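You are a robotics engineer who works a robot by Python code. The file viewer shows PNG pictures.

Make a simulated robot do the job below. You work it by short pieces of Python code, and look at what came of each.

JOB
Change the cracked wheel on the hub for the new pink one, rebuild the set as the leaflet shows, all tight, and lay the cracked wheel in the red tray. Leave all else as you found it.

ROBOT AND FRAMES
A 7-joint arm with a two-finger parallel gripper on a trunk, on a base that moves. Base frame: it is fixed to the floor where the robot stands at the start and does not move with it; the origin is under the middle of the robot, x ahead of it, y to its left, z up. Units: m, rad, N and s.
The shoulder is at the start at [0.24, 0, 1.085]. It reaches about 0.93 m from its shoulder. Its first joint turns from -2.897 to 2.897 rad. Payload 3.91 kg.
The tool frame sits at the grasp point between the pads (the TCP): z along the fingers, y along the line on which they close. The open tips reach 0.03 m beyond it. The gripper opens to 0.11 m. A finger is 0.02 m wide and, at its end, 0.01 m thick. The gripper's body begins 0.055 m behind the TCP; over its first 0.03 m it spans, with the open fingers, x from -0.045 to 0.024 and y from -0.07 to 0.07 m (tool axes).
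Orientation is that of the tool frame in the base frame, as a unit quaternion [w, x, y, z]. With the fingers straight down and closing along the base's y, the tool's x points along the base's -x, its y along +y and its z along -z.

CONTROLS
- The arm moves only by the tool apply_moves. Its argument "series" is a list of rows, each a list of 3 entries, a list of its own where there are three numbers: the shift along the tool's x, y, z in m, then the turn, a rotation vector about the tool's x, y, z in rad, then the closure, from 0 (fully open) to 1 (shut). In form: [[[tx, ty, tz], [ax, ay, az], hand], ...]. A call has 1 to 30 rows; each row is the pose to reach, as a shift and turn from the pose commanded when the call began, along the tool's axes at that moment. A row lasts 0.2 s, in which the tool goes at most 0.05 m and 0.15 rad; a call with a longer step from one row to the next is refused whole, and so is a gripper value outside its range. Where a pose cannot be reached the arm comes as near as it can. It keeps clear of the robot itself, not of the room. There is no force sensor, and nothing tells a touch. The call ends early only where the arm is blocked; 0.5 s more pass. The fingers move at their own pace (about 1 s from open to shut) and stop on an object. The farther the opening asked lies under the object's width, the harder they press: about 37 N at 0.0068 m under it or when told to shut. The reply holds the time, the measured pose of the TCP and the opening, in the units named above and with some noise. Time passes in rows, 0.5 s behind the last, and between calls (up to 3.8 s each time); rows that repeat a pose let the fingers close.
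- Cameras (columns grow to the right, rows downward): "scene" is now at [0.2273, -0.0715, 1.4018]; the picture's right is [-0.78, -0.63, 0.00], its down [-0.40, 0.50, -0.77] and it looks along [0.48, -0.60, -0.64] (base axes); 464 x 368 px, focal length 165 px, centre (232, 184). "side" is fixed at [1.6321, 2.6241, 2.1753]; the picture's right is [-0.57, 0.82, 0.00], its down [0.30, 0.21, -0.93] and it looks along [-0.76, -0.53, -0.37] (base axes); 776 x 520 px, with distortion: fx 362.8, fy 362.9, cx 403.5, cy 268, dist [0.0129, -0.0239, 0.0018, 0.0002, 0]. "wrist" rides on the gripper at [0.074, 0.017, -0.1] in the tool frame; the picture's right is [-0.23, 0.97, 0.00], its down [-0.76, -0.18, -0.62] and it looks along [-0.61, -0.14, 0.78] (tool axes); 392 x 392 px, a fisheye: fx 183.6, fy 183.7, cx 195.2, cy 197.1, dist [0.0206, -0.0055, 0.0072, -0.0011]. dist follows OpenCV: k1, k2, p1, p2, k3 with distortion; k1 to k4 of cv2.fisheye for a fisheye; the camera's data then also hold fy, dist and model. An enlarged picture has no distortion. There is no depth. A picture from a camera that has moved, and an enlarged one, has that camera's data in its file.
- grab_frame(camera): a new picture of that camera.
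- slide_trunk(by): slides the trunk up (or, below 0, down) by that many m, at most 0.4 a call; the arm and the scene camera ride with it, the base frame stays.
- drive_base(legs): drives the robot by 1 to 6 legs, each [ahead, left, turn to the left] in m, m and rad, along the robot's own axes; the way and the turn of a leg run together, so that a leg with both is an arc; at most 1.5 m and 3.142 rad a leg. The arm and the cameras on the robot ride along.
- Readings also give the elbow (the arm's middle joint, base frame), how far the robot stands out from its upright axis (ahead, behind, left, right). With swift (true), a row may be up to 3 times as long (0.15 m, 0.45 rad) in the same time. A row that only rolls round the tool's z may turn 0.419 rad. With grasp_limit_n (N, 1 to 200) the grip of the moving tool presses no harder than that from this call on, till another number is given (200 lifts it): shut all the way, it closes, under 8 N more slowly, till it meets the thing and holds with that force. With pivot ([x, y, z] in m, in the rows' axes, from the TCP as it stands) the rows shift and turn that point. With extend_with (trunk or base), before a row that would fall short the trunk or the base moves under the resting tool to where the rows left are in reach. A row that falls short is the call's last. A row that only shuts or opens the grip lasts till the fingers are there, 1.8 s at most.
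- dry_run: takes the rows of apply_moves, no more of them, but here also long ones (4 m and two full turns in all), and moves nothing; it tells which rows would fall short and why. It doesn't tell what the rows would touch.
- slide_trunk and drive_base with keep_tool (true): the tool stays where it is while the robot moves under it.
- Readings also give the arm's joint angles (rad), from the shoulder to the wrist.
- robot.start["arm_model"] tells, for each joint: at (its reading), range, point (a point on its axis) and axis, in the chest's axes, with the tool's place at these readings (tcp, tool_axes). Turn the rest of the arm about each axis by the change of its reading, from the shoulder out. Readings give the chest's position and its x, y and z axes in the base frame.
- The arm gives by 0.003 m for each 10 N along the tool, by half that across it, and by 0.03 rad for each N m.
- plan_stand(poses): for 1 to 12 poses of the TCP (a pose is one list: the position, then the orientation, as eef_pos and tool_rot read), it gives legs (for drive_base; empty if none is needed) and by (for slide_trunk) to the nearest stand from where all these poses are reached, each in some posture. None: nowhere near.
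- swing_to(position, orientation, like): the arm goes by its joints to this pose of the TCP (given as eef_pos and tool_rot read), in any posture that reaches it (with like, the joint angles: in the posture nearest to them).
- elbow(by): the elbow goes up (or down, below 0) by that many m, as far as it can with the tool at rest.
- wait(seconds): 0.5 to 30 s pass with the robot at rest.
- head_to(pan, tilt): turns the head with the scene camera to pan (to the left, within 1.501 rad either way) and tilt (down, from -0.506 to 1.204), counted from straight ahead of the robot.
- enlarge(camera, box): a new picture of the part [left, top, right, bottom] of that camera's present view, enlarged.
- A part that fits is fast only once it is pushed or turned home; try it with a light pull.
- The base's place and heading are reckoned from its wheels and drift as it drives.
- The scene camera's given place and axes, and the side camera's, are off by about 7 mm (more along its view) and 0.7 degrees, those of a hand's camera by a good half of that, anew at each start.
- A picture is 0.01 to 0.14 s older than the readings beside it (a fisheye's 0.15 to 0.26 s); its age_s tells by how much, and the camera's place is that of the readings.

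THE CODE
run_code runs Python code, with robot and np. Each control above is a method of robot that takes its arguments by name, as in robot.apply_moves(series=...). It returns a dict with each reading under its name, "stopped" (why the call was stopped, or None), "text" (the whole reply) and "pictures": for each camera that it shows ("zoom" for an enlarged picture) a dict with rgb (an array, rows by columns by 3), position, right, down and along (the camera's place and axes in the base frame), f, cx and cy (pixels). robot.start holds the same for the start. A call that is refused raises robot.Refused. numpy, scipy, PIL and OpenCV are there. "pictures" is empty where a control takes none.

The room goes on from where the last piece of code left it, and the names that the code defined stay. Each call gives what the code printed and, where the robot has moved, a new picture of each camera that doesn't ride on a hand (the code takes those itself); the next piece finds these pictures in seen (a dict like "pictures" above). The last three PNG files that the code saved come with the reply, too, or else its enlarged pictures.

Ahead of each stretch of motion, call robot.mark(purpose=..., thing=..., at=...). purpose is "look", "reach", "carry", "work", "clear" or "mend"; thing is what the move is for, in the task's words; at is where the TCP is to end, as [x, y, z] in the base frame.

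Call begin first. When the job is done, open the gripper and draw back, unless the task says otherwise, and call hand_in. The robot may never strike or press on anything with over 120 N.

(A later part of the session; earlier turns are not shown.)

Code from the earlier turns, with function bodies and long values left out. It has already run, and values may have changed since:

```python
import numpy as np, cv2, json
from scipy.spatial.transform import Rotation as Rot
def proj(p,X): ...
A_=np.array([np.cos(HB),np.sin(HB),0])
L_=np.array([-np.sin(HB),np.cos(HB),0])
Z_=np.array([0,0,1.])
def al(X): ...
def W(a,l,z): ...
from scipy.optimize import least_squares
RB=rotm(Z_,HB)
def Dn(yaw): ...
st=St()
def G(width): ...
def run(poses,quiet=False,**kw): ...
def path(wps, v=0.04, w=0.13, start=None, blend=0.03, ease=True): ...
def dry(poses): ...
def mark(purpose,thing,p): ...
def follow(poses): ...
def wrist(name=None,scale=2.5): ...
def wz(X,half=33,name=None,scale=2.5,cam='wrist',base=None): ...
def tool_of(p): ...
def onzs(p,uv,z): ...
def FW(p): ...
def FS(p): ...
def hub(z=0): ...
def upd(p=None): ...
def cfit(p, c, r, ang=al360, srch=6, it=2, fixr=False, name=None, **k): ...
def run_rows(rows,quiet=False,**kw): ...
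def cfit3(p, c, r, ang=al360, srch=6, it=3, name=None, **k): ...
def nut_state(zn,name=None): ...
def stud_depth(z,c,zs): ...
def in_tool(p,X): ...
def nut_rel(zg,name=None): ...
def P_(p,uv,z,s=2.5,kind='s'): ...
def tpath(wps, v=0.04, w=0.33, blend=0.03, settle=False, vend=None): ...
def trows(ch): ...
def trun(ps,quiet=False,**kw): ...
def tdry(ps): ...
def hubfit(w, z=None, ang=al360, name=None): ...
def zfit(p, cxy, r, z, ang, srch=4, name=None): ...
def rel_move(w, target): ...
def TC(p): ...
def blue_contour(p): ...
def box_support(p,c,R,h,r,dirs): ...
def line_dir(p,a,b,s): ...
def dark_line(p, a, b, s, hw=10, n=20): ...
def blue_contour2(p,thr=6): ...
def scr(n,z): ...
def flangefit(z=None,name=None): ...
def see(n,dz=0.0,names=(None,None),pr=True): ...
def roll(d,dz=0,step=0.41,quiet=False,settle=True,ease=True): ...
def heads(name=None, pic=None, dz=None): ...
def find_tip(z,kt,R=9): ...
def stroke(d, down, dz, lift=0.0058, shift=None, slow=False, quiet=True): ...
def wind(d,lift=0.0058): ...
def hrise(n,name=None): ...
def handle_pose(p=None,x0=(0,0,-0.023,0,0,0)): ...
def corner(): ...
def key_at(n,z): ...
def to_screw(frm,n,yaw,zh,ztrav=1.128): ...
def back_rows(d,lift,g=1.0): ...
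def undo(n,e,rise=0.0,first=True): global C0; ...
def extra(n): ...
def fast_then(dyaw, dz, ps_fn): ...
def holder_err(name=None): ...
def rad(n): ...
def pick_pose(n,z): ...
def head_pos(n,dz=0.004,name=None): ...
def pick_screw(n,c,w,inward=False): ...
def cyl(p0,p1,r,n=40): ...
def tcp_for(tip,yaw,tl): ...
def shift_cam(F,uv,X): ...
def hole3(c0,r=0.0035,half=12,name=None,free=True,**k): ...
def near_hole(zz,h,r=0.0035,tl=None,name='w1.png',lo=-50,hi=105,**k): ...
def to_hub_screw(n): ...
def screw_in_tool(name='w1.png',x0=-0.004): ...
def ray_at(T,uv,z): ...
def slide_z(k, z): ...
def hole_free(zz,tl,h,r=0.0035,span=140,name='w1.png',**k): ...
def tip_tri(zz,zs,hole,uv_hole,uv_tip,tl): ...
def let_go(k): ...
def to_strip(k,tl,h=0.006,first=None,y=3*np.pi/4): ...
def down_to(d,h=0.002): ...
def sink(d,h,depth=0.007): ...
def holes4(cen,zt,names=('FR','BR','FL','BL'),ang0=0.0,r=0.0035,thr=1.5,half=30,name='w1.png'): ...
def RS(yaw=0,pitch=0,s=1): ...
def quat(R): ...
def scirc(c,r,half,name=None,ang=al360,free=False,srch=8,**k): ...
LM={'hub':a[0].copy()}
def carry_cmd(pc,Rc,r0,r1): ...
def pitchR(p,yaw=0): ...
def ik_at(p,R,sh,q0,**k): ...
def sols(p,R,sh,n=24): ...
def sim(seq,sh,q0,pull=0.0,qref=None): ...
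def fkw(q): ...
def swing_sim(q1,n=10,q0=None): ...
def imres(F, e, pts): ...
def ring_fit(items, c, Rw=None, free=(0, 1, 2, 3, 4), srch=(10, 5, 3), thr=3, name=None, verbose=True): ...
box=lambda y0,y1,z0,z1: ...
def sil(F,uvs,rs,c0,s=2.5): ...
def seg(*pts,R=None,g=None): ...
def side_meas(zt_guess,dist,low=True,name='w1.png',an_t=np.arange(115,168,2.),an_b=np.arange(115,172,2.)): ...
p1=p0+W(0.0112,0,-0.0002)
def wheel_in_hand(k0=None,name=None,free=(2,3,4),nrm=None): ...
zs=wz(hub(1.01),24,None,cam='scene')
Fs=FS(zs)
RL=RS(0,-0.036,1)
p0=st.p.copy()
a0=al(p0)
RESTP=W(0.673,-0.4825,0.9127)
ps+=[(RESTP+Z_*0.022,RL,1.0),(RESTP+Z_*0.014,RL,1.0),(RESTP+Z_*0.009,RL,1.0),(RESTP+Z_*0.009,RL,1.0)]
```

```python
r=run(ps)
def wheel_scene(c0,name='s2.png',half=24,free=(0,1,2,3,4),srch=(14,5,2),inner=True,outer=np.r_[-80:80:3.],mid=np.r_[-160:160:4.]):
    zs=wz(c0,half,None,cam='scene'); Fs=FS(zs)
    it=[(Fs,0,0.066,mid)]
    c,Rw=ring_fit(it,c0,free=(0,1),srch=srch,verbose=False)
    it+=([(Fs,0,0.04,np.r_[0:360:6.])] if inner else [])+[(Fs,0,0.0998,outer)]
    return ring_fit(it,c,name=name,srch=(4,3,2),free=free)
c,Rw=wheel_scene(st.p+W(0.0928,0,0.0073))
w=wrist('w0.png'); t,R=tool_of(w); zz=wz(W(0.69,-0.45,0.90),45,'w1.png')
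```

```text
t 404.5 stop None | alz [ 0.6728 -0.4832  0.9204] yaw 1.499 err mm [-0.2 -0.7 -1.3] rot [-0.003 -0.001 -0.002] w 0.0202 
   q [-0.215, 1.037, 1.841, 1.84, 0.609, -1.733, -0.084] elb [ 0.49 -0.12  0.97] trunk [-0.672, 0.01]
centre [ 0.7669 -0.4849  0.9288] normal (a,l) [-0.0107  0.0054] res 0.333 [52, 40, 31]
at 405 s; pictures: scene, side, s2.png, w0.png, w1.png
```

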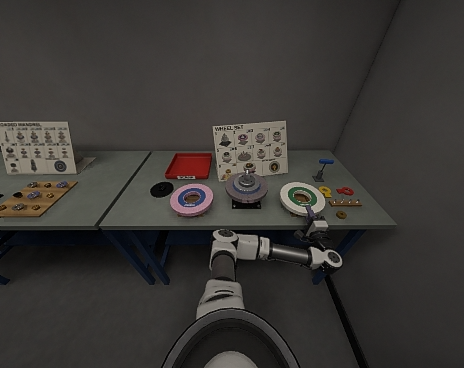

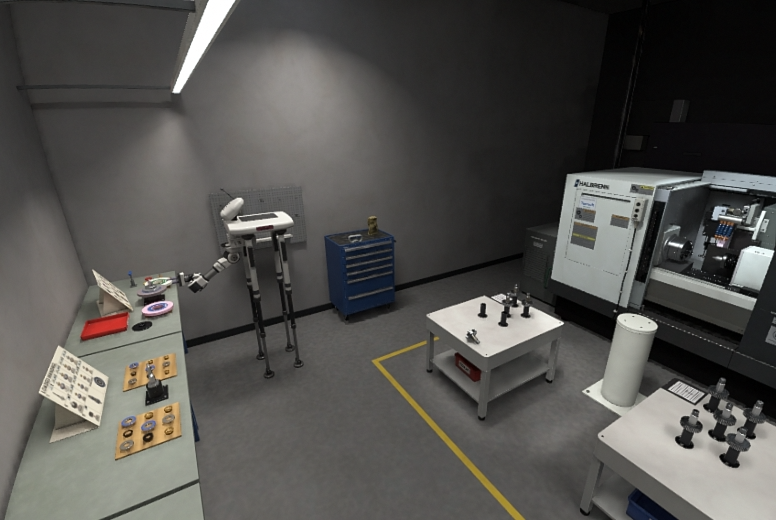

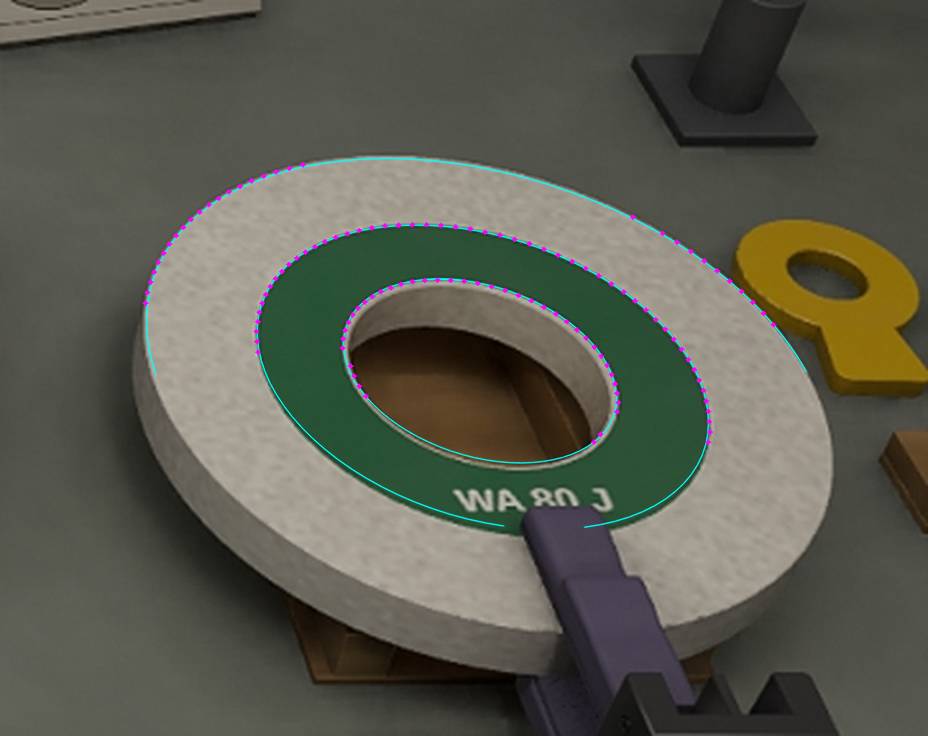

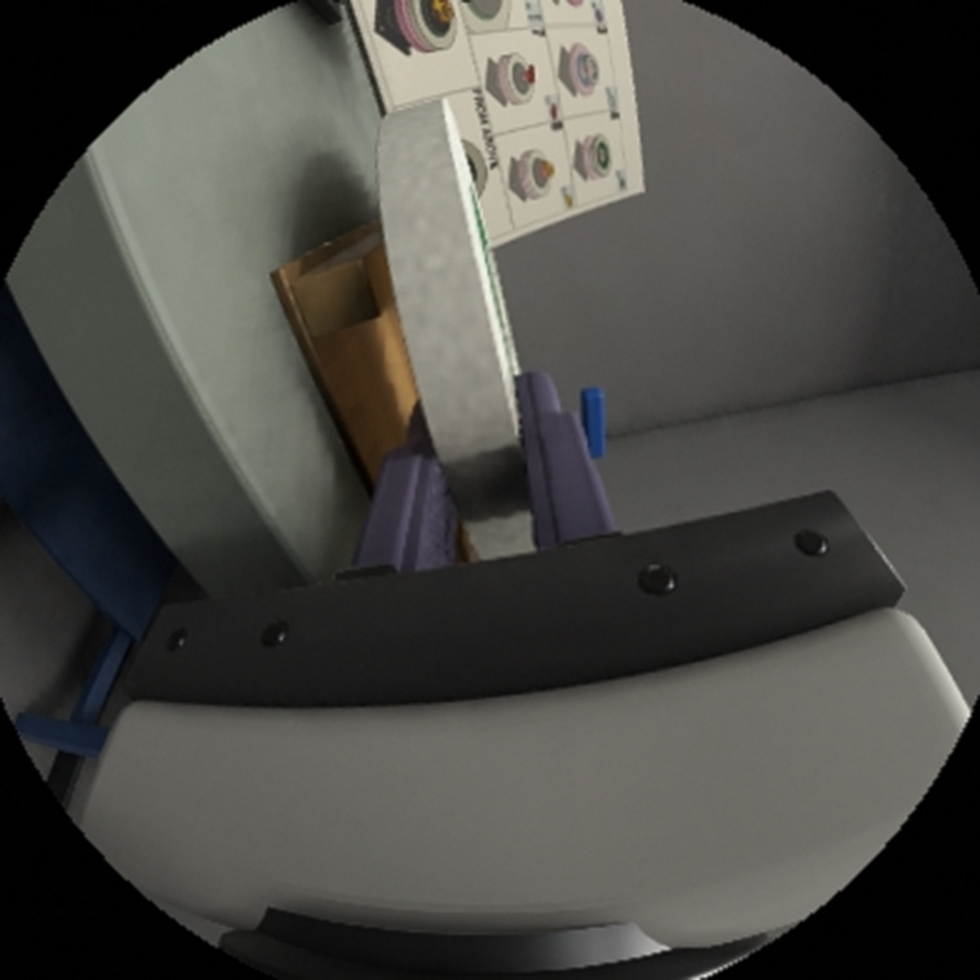

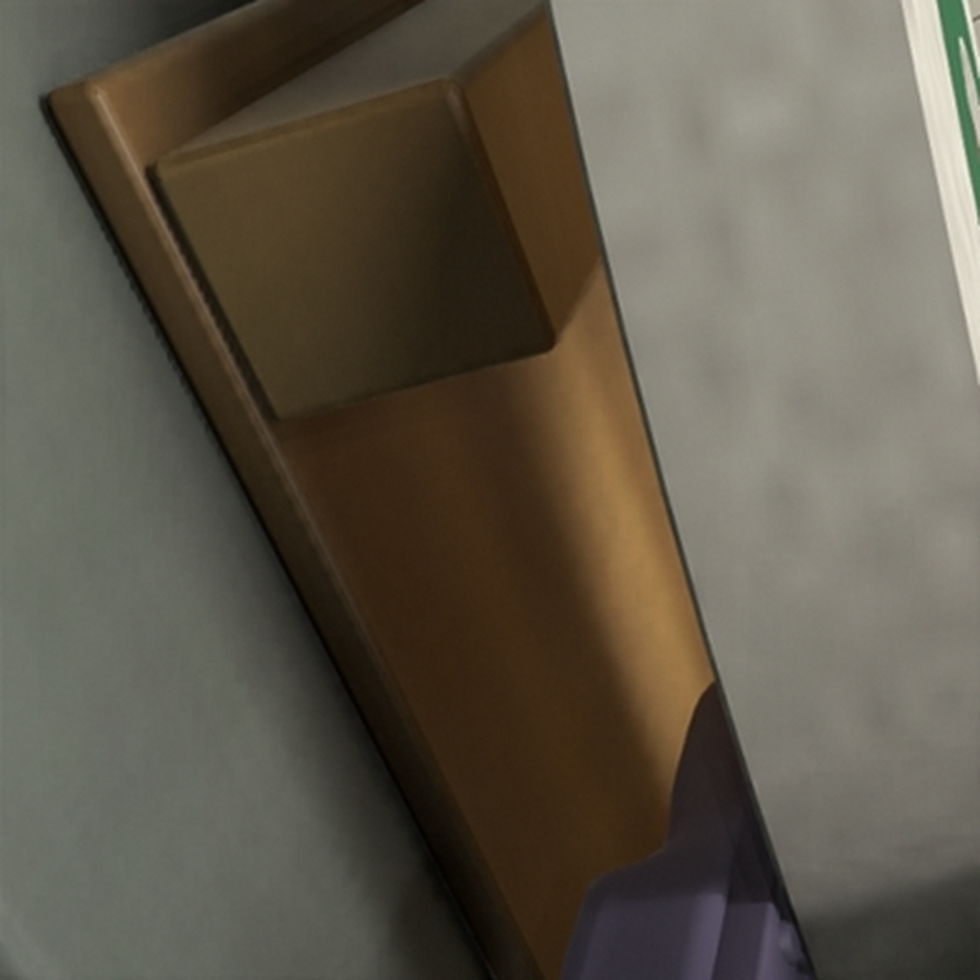

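```python
def rail_fit(zz,uvs,c0,s=2.5):
    F=FW(zz); uvs=np.array(uvs,float)/s
    def f(v):
        c=W(*v[:3]); P=np.array([c+W(0,0.008,0),c+W(0,-0.008,0),c+W(0,0.008,-v[3]),c+W(0,-0.008,-v[3])]); return (proj(F,P)-uvs).ravel()
    s_=least_squares(f,list(al(c0))+[0.02],x_scale=1e-3); print('rail top front',np.round(s_.x,4),np.abs(s_.fun).max(),'in tool',in_tool(zz,W(*s_.x[:3]))); return W(*s_.x[:3])
rl=rail_fit(zz,[(456,78),(557,348),(146,168),(277,421)],W(0.684,-0.435,0.9))
def wheel_scene(c0,name='s2.png',half=24,free=(0,1,2,3,4),inner=True,outer=np.r_[-80:80:3.],mid=np.r_[-160:160:4.]):
    zs=wz(c0,half,None,cam='scene'); Fs=FS(zs)
    it=[(Fs,0,0.066,mid)]
    c,Rw=ring_fit(it,c0,free=(0,1),srch=(16,10),verbose=False)
    c,Rw=ring_fit(it,c,free=(0,1,2),srch=(8,5),verbose=False)
    it+=([(Fs,0,0.04,np.r_[0:360:6.])] if inner else [])+[(Fs,0,0.0998,outer)]
    return ring_fit(it,c,name=name,srch=(5,3,2,2),free=free)
c,Rw=wheel_scene(W(0.765,-0.484,0.929))
```

```text
rail top front [ 0.6923 -0.4356  0.9055  0.0201] 1.1151584955086236 in tool [ 0.048  -0.0181  0.0178]
centre [ 0.7624 -0.4828  0.9317] normal (a,l) [-0.0314  0.0034] res 0.107 [80, 50, 54]
at 405 s; pictures: s2.png
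```

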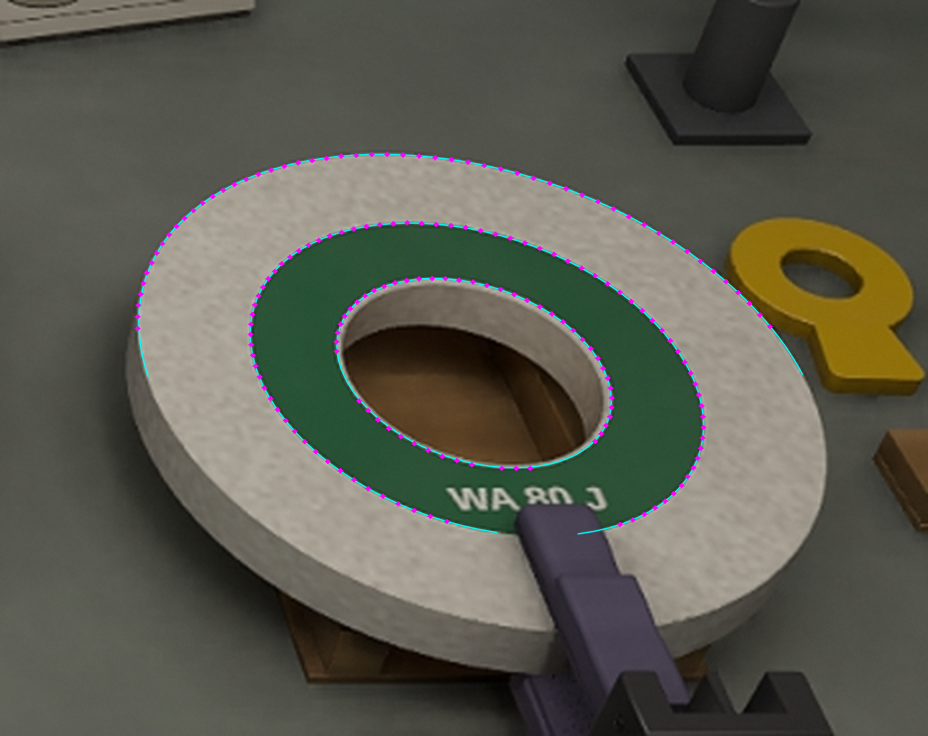

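```python
R_=RS(0,-0.003,1); p0=st.p.copy(); p1=p0+W(0.002,0,-0.008)
r=run([(p0+W(0.001,0,-0.002),RS(0,-0.018,1),1.0),(p0+W(0.002,0,-0.005),R_,1.0),(p0+W(0.002,0,-0.007),R_,1.0),(p1,R_,1.0)])
WP=(p1.copy(),R_)
mark('clear','white wheel',p1+W(-0.05,0,0))
r=run([(p1,R_,G(0.03))])
c,Rw=wheel_scene(W(0.767,-0.483,0.92)); LM['white_rest']=c.copy()
w=wrist('w0.png')
zh=wz(hub(0.99),26,'s3.png',2,cam='scene')
```

```text
t 405.9 stop None | alz [ 0.6751 -0.4828  0.9128] yaw 1.766 err mm [ 0.1 -0.3 -0.9] rot [ 0.     0.001 -0.008] w 0.0202 
   q [-0.222, 1.028, 1.836, 1.838, 0.585, -1.716, -0.08] elb [ 0.49 -0.12  0.96] trunk [-0.672, 0.01]
t 407.3 stop None | alz [ 0.6745 -0.4832  0.9133] yaw 2.094 err mm [-0.5 -0.7 -0.4] rot [0.002 0.    0.003] w 0.0299 
   q [-0.216, 1.023, 1.831, 1.829, 0.586, -1.721, -0.079] elb [ 0.49 -0.12  0.96] trunk [-0.672, 0.01]
centre [ 0.765  -0.4828  0.9221] normal (a,l) [ 0.0004 -0.0004] res 0.116 [80, 49, 54]
at 407 s; pictures: scene, side, s2.png, w0.png, s3.png
```

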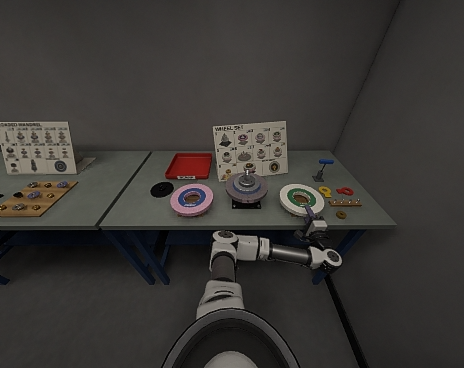

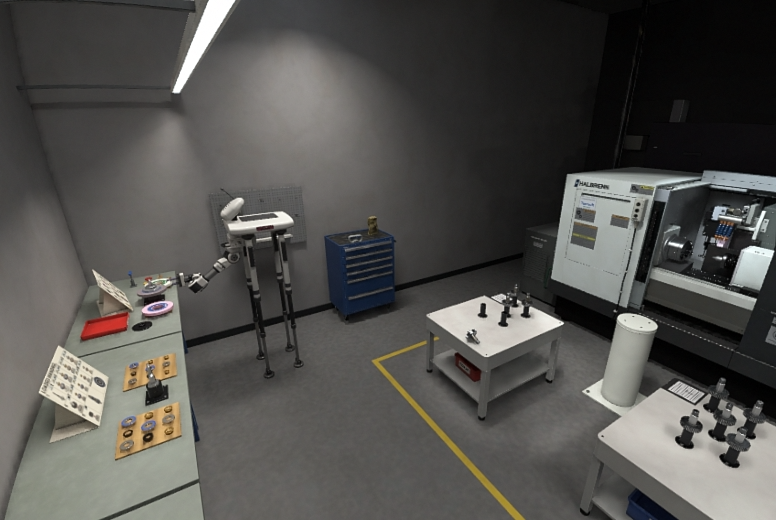

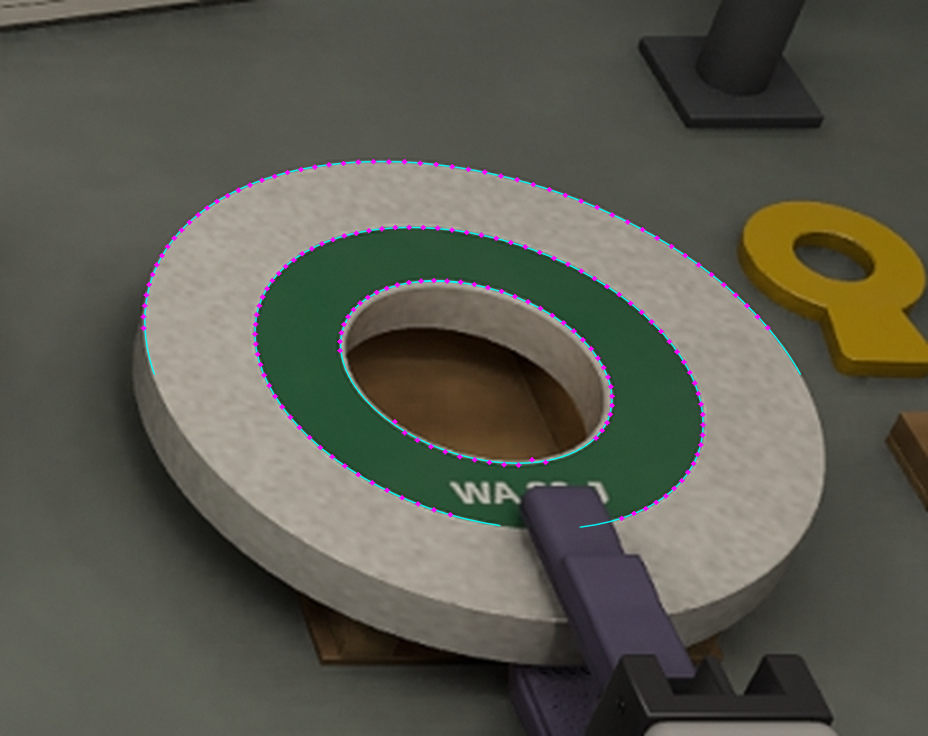

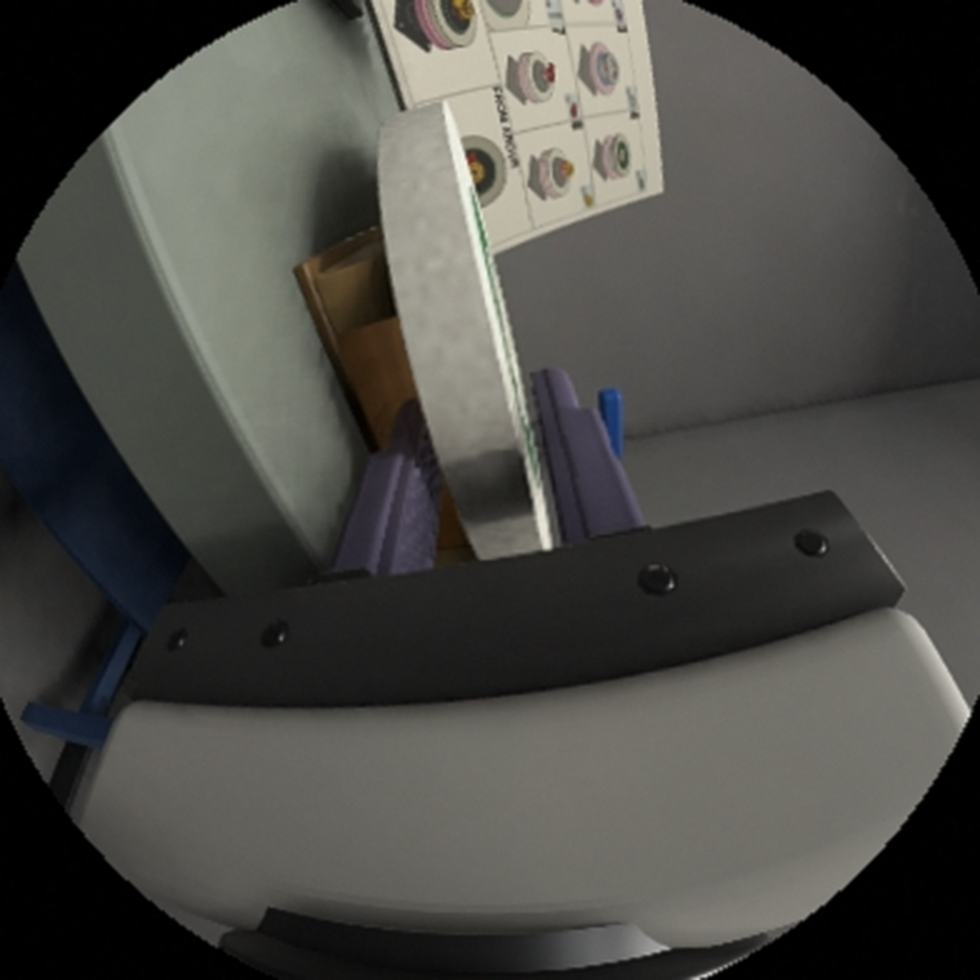

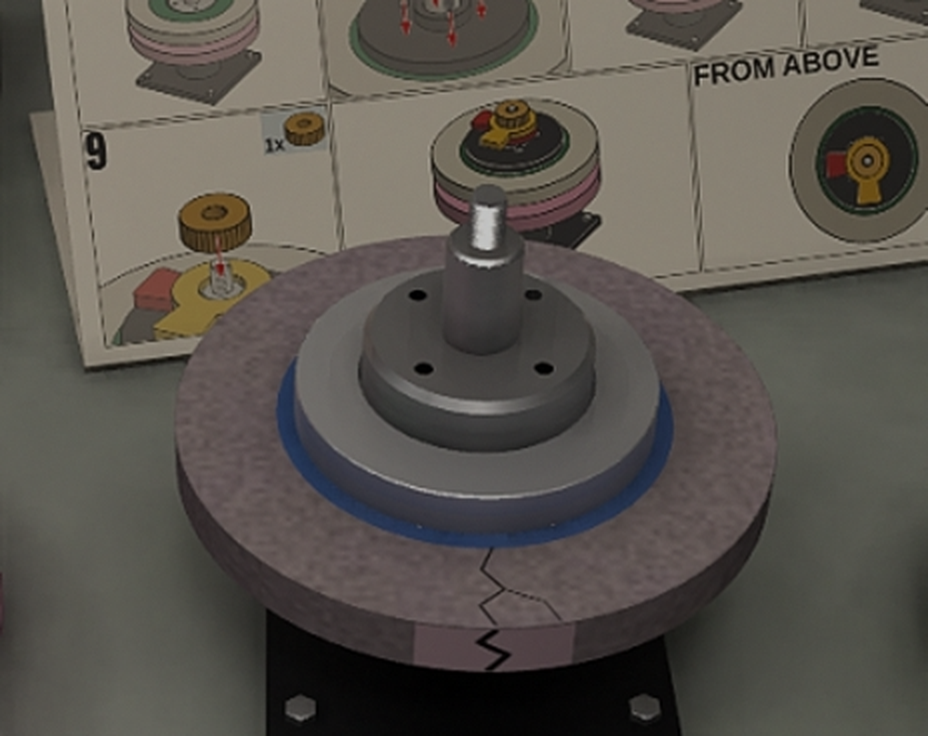

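```python
def hullpts(g):
    h=0.055*(1-g)
    return np.array([[x,y,z] for x in(-0.045,0.024) for y in(-0.07,0,0.07) for z in(-0.055,-0.09,-0.13)]+[[x,s_*(h+y),z] for x in(-0.01,0.01) for y in(0,0.01) for s_ in(-1,1) for z in(0.032,0.0,-0.03)]+[[x,y,z] for x in(0.06,0.1) for y in(-0.005,0.04) for z in(-0.075,-0.13)])
OBS={'white':(0.765,-0.483,0.1,0.90,0.922),'hubwheel':(0.80,-0.2222,0.1,0.9525,0.9725),'spacer':(0.80,-0.2222,0.06,0.9725,0.9885),'core':(0.80,-0.2222,0.038,0.9,1.007),'stud':(0.80,-0.2222,0.0125,1.0,1.061),'pink':(0.773,0.039,0.1,0.90,0.922)}
def clear(ps,obs=None,skip=0):
    obs=obs or OBS; best_={}
    for i,(p,R,g) in enumerate(ps):
        if i<skip: continue
        H=np.array([al(p+R@h) for h in hullpts(g)])
        ds={k:np.min(np.hypot(np.maximum(np.hypot(H[:,0]-a,H[:,1]-l)-r_,0),np.maximum(np.maximum(z0-H[:,2],H[:,2]-z1),0))) for k,(a,l,r_,z0,z1) in obs.items()}
        ds['bench']=np.min(np.hypot(np.maximum(0.638-H[:,0],0),np.maximum(H[:,2]-0.877,0)))
        for k,d in ds.items():
            if k not in best_ or d<best_[k][0]: best_[k]=(round(float(d),3),i)
    print(best_)
def slerp(Ra,Rb,s): return Rot.from_rotvec(Rot.from_matrix(Rb@Ra.T).as_rotvec()*s).as_matrix()@Ra
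Rsp=Dn(np.pi); print(np.round(RB.T@Rsp,2))
p0=st.p.copy(); HOV=W(0.7975-0.038,-0.2225,1.045)
ps=[(p0+W(-0.012,0,0),st.R,st.g),(p0+W(-0.035,0,0),st.R,st.g)]
ps+=path([(p0+W(-0.055,0,0.005),st.R,st.g),(W(0.63,-0.46,0.97),slerp(st.R,Rsp,0.15),G(0.05)),(W(0.70,-0.33,1.08),slerp(st.R,Rsp,0.65),G(0.09)),(W(0.745,-0.235,1.085),Rsp,0.0),(HOV,Rsp,0.0)],start=ps[-1],w=0.14,blend=0.02)
ps.append(ps[-1]); print(len(ps)); clear(ps,skip=3); dry(ps); print(np.round(follow(ps)[::3],2))
```

```text
[[ 1. -0.  0.]
 [-0. -1.  0.]
 [ 0.  0. -1.]]
22
{'white': (0.011, 3), 'hubwheel': (0.04, 20), 'spacer': (0.025, 21), 'core': (0.025, 20), 'stud': (0.039, 20), 'pink': (0.133, 21), 'bench': (0.03, 3)}
every row is in reach
[[-0.22  1.02  1.84  1.85  0.6  -1.74 -0.07  0.  ]
 [-0.28  1.05  1.86  2.05  0.51 -1.79  0.06  0.  ]
 [-0.5   1.23  1.71  2.28  0.   -1.56  0.39  0.  ]
 [-0.68  1.42  1.5   2.27 -0.64 -1.34  0.8   0.  ]
 [-0.74  1.55  1.32  2.05 -1.24 -1.35  1.36  0.  ]
 [-0.7   1.62  1.3   1.77 -1.56 -1.56  1.85  0.  ]
 [-0.61  1.67  1.37  1.48 -1.65 -1.78  2.25  0.  ]
 [-0.62  1.64  1.4   1.47 -1.62 -1.75  2.28  0.  ]]
at 407 s; pictures: scene, side
```

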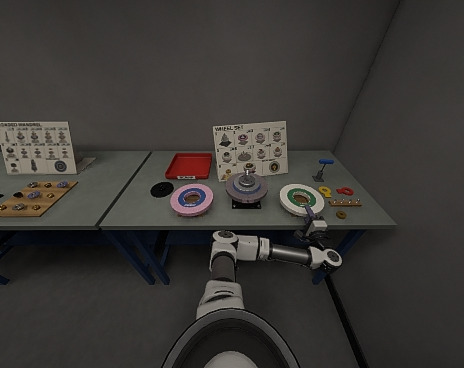

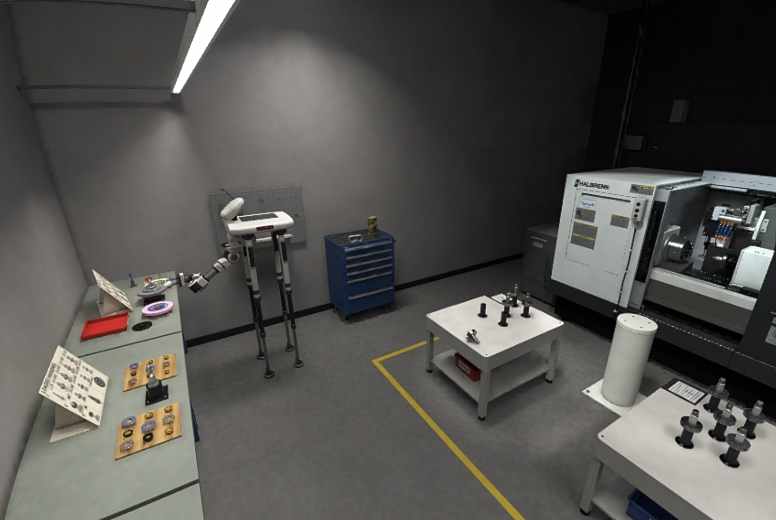

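```python
ps=[(p0+W(-0.012,0,0),st.R,st.g),(p0+W(-0.035,0,0),st.R,st.g),(p0+W(-0.055,0,0.001),st.R,st.g)]
ps+=path([(W(0.62,-0.465,0.97),slerp(st.R,Rsp,0.15),G(0.05)),(W(0.70,-0.33,1.08),slerp(st.R,Rsp,0.65),G(0.09)),(W(0.745,-0.235,1.085),Rsp,0.0),(HOV,Rsp,0.0)],start=ps[-1],w=0.14,blend=0.02)
ps.append(ps[-1]); clear(ps,skip=3)
mark('reach','spacer ring',W(0.762,-0.2225,1.0055))
r=run(ps); st.yaw=np.pi
w=wrist('w0.png')
```

```text
{'white': (0.014, 3), 'hubwheel': (0.04, 21), 'spacer': (0.025, 22), 'core': (0.025, 21), 'stud': (0.039, 21), 'pink': (0.133, 22), 'bench': (0.02, 3)}
t 412.0 stop None | alz [ 0.758  -0.2223  1.0445] yaw 3.140 err mm [-1.5  0.2 -0.5] rot [-0.002  0.002 -0.002] w 0.108 
   q [-0.627, 1.644, 1.401, 1.471, -1.63, -1.745, 2.278] elb [0.51 0.02 1.18] trunk [-0.672, 0.01]
at 412 s; pictures: scene, side, w0.png
```

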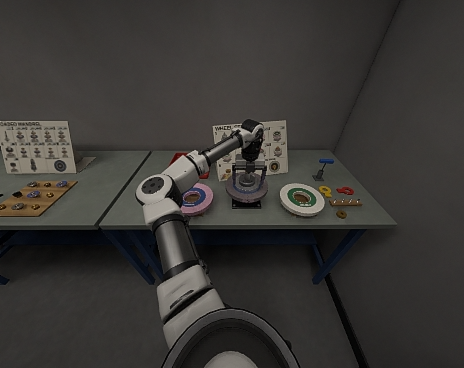

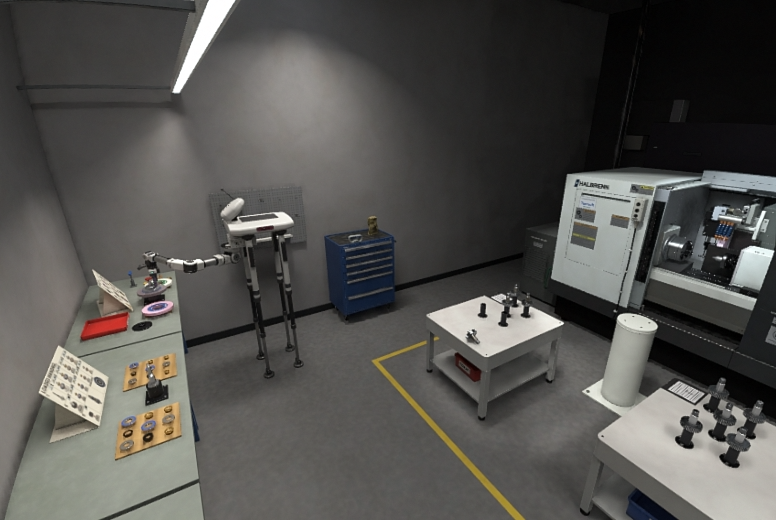

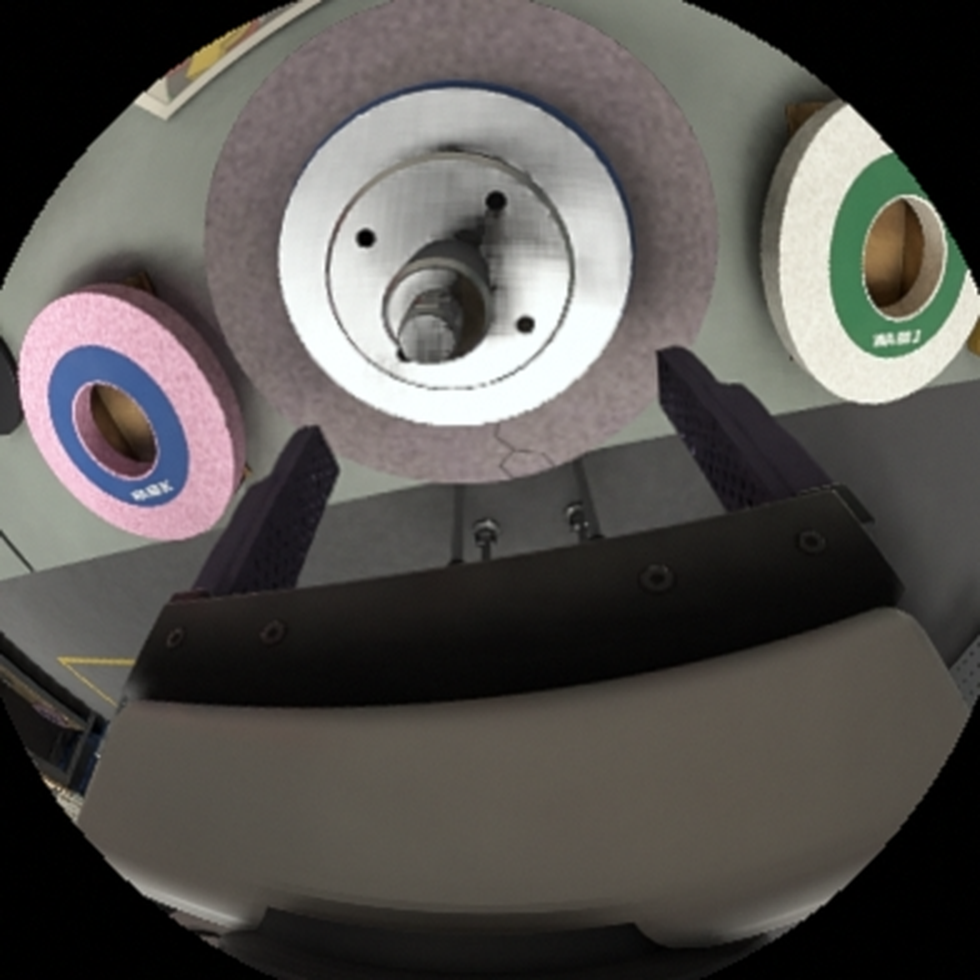

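```python
t,R=tool_of(w)
zb=wz(W(0.80,-0.2222,0.9885),80); Fb=FW(zb)
a=cfit(Fb,W(0.80,-0.2222,0.9885),0.0597,srch=14,it=2,fixr=True); a=cfit3(Fb,a[0],0.0597,srch=5,name='w1.png'); print('spacer top',al(a[0]),a[1:],in_tool(zb,a[0])); csp=a[0]
a=cfit3(FW(w),csp-Z_*0.016,0.0997,ang=np.r_[60:120:3.,-120:-60:3.,150:210:3.],srch=4); print('cracked top',al(a[0]),a[1:],in_tool(w,a[0]))
zl=wz(t+R@np.array([0.008,-0.055,0.025]),14,'w2.png'); zr_=wz(t+R@np.array([0.008,0.055,0.025]),14,'w3.png')
```

```text
spacer top [ 0.8005 -0.2187  0.9864] (0.0597, 7.075318818931808e-05, 60) [ 0.0404 -0.0022  0.0575]
cracked top [ 0.8005 -0.2185  0.9706] (0.0997, 0.00015823207279359874, 56) [ 0.0404 -0.0023  0.0732]
at 412 s; pictures: w1.png, w2.png, w3.png
```

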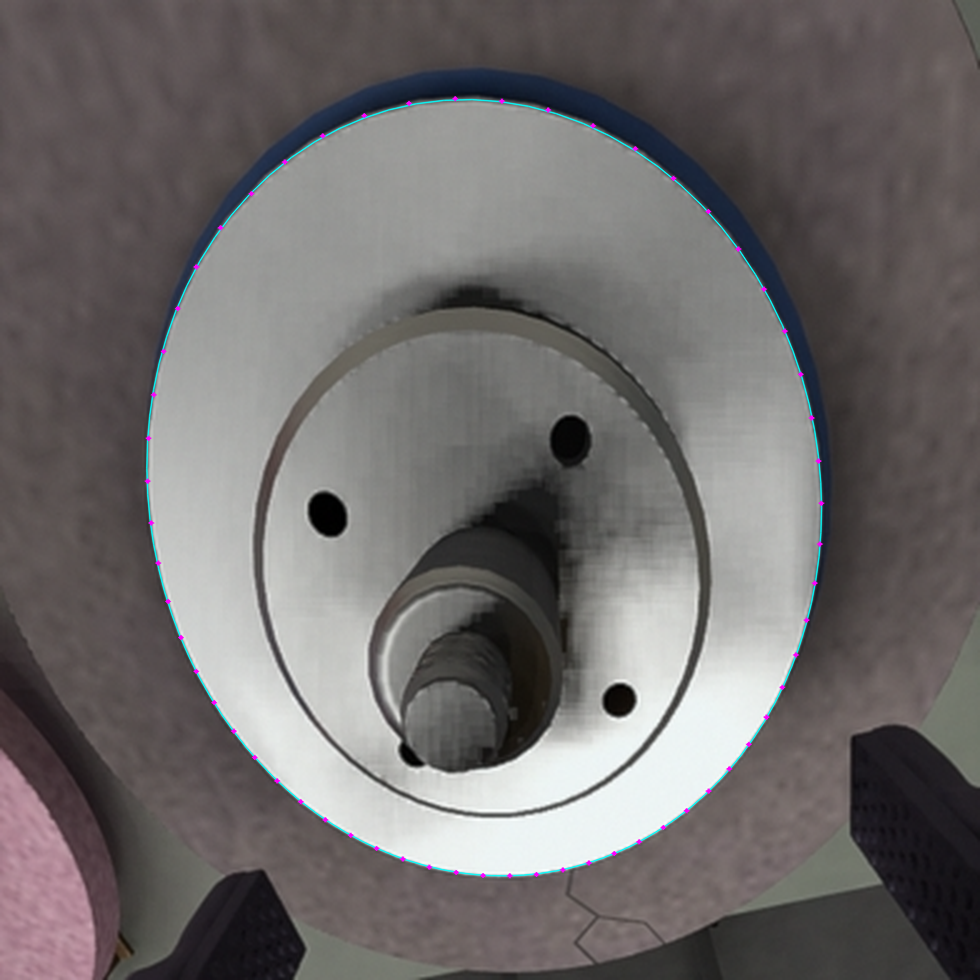

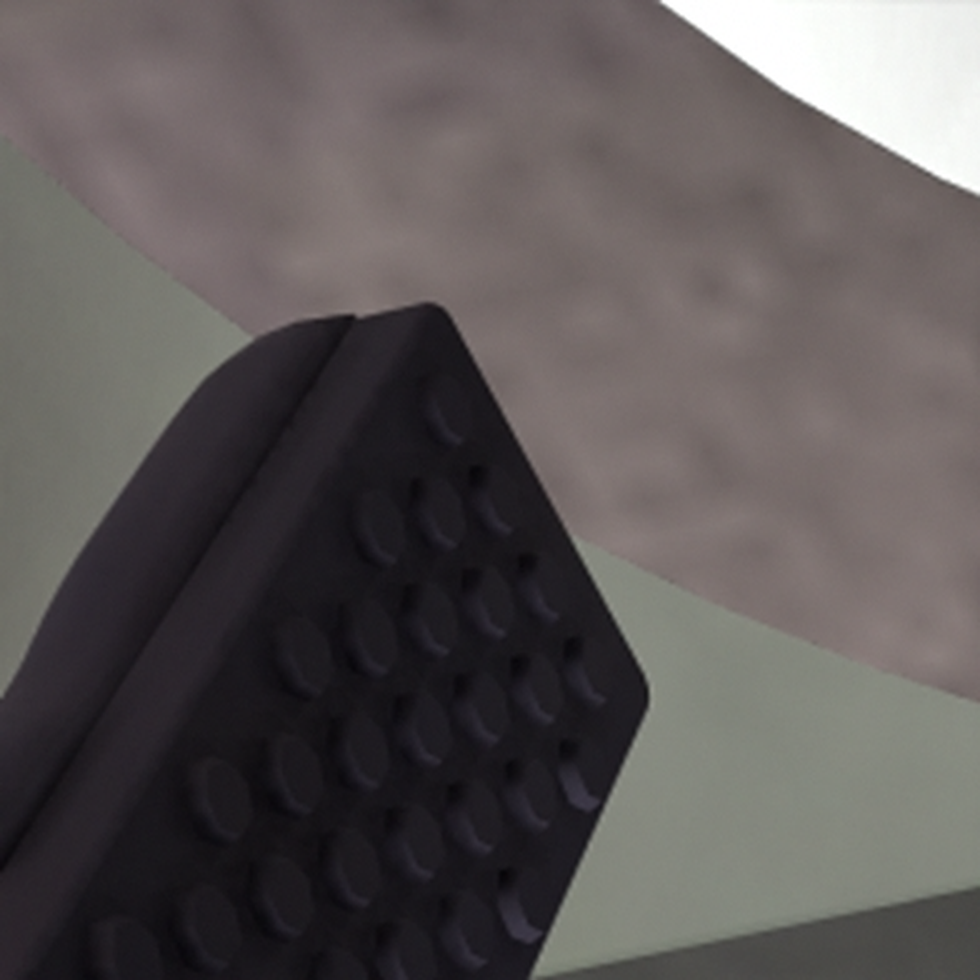

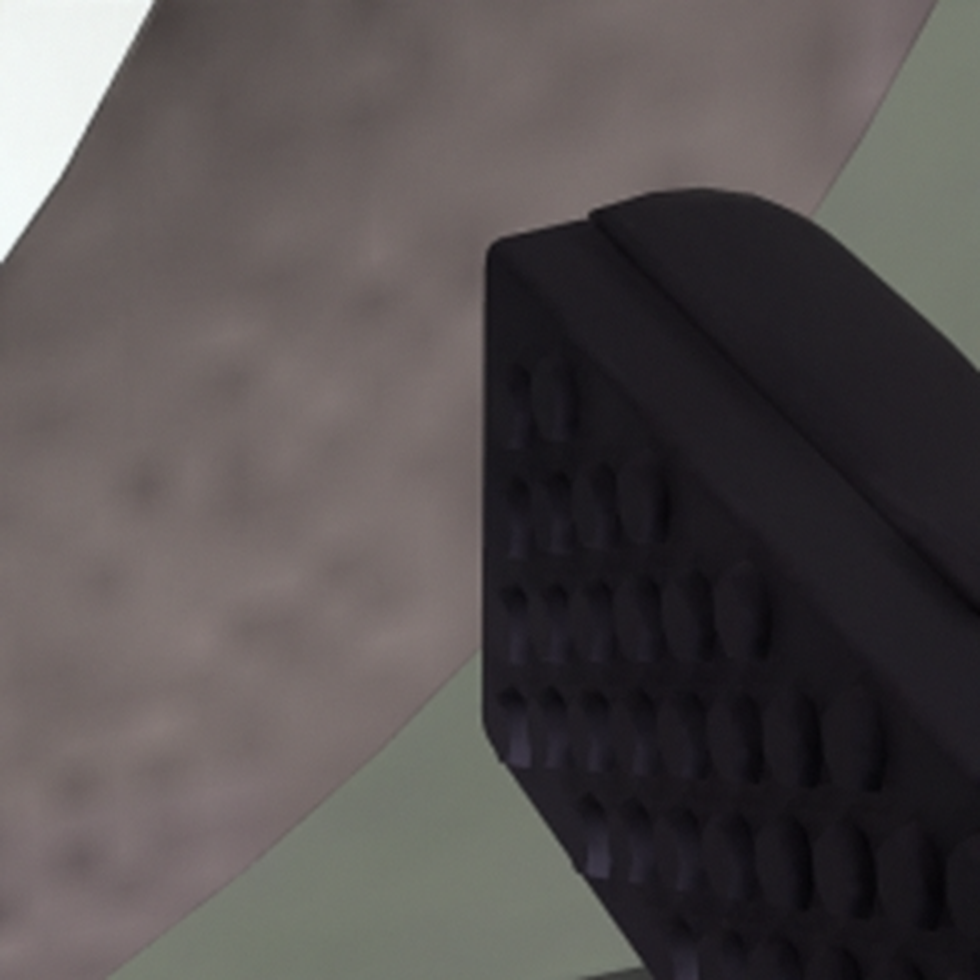

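```python
for zt in (0.030,0.031,0.032):
    print(zt,[np.round(onzs(TC(p),np.array([uv])/2.5,zt)[0]*1000,1) for p,uv in [(zl,(437,299)),(zl,(654,698)),(zr_,(486,240)),(zr_,(482,730))]])
a=cfit3(Fb,csp+Z_*0.018,0.036,srch=8); print('core top flat edge',al(a[0]),a[1:])
for zt in (csp[2]+0.016,csp[2]+0.018):
    P=[al(onzs(Fb,np.array([uv])/2.5,zt)[0]) for uv in [(328,514),(570,440),(619,700)]]
    print(zt,P,np.linalg.norm(P[0]-P[1]),np.linalg.norm(P[1]-P[2]),np.degrees(np.arctan2(*(P[0]-P[2])[1::-1])))
```

```text
0.03 [array([  9.7, -54.4,  30. ]), array([ -9.9, -54.4,  30. ]), array([ 9.9, 54.2, 30. ]), array([-9.3, 54.2, 30. ])]
0.031 [array([  9.2, -54.9,  31. ]), array([-10.5, -54.9,  31. ]), array([ 9.5, 54.5, 31. ]), array([-9.9, 54.5, 31. ])]
0.032 [array([  8.8, -55.5,  32. ]), array([-11.1, -55.5,  32. ]), array([ 9.1, 54.8, 32. ]), array([-10.5,  54.9,  32. ])]
core top flat edge [ 0.8018 -0.2196  1.008 ] (0.036, 5.816548526542398e-05, 54)
1.0023610075885225 [array([ 0.8196, -0.1991,  1.0024]), array([ 0.8199, -0.2378,  1.0024]), array([ 0.781 , -0.2381,  1.0024])] 0.03866375706901796 0.03886121444096531 45.3277540743426
1.0043610075885225 [array([ 0.8197, -0.1997,  1.0044]), array([ 0.82  , -0.2378,  1.0044]), array([ 0.7817, -0.2381,  1.0044])] 0.03809930582926487 0.03829388052588925 45.32775407434276
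at 412 s; pictures: none, as the robot has not moved
```

```python
p0=st.p.copy(); y=st.yaw
g1=p0+W(0.0004,0.0021,-0.0405); g2=g1+W(0.0022,0,0)
r=trun([(p0+W(0.0002,0.0015,-0.008),y,0),(p0+W(0.0004,0.0021,-0.02),y,0),(p0+W(0.0004,0.0021,-0.03),y,0),(g1+W(0.0008,0,0.003),y,0),(g2,y,0),(g2,y,0)])
def spacer_in_tool(k0,name='w1.png',ang=np.r_[-100:100:4.],tilt=False,nrm=None):
    w=wrist(); t,R=tool_of(w); c0=t+R@np.array(k0); z=wz(t+R@(np.array(k0)+[0.004,0,0]),100); F=FW(z)
    xa=np.degrees(np.arctan2(R[:,0]@L_,R[:,0]@A_))
    a=cfit(F,c0,0.0597,ang=ang+xa,srch=12,it=2,fixr=True)
    c,Rw=ring_fit([(F,0,0.0597,np.r_[-110:111:4.]+xa),(F,0,0.0597,np.r_[140:221:4.]+xa)],a[0],free=(0,1,2,3,4) if tilt else (0,1,2),name=name,srch=(6,4,2))
    k=in_tool(z,c); print('spacer top centre in tool',np.round(k*1000,2),'normal',np.round(R.T@Rw[:,2],4)); return k,R.T@Rw[:,2]
k,n=spacer_in_tool([0.0378,0,0.017],tilt=True)
w=wrist('w0.png'); zs=wz(hub(0.99),22,'s2.png',2,cam='scene')
```

```text
t 413.3 stop None | alz [ 0.7616 -0.2201  1.0047] yaw 3.140 err mm [-0.5  0.3  0.2] rot [ 0.     0.    -0.002] w 0.108 
   q [-0.63, 1.583, 1.438, 1.484, -1.573, -1.705, 2.283] elb [0.5  0.03 1.16] trunk [-0.668, 0.015]
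centre [ 0.8008 -0.2203  0.9897] normal (a,l) [ 0.0198 -0.0062] res 0.125 [56, 17]
spacer top centre in tool [37.88 -0.79 16.38] normal [ 0.0177  0.006  -0.9998]
at 413 s; pictures: scene, side, w1.png, w0.png, s2.png
```

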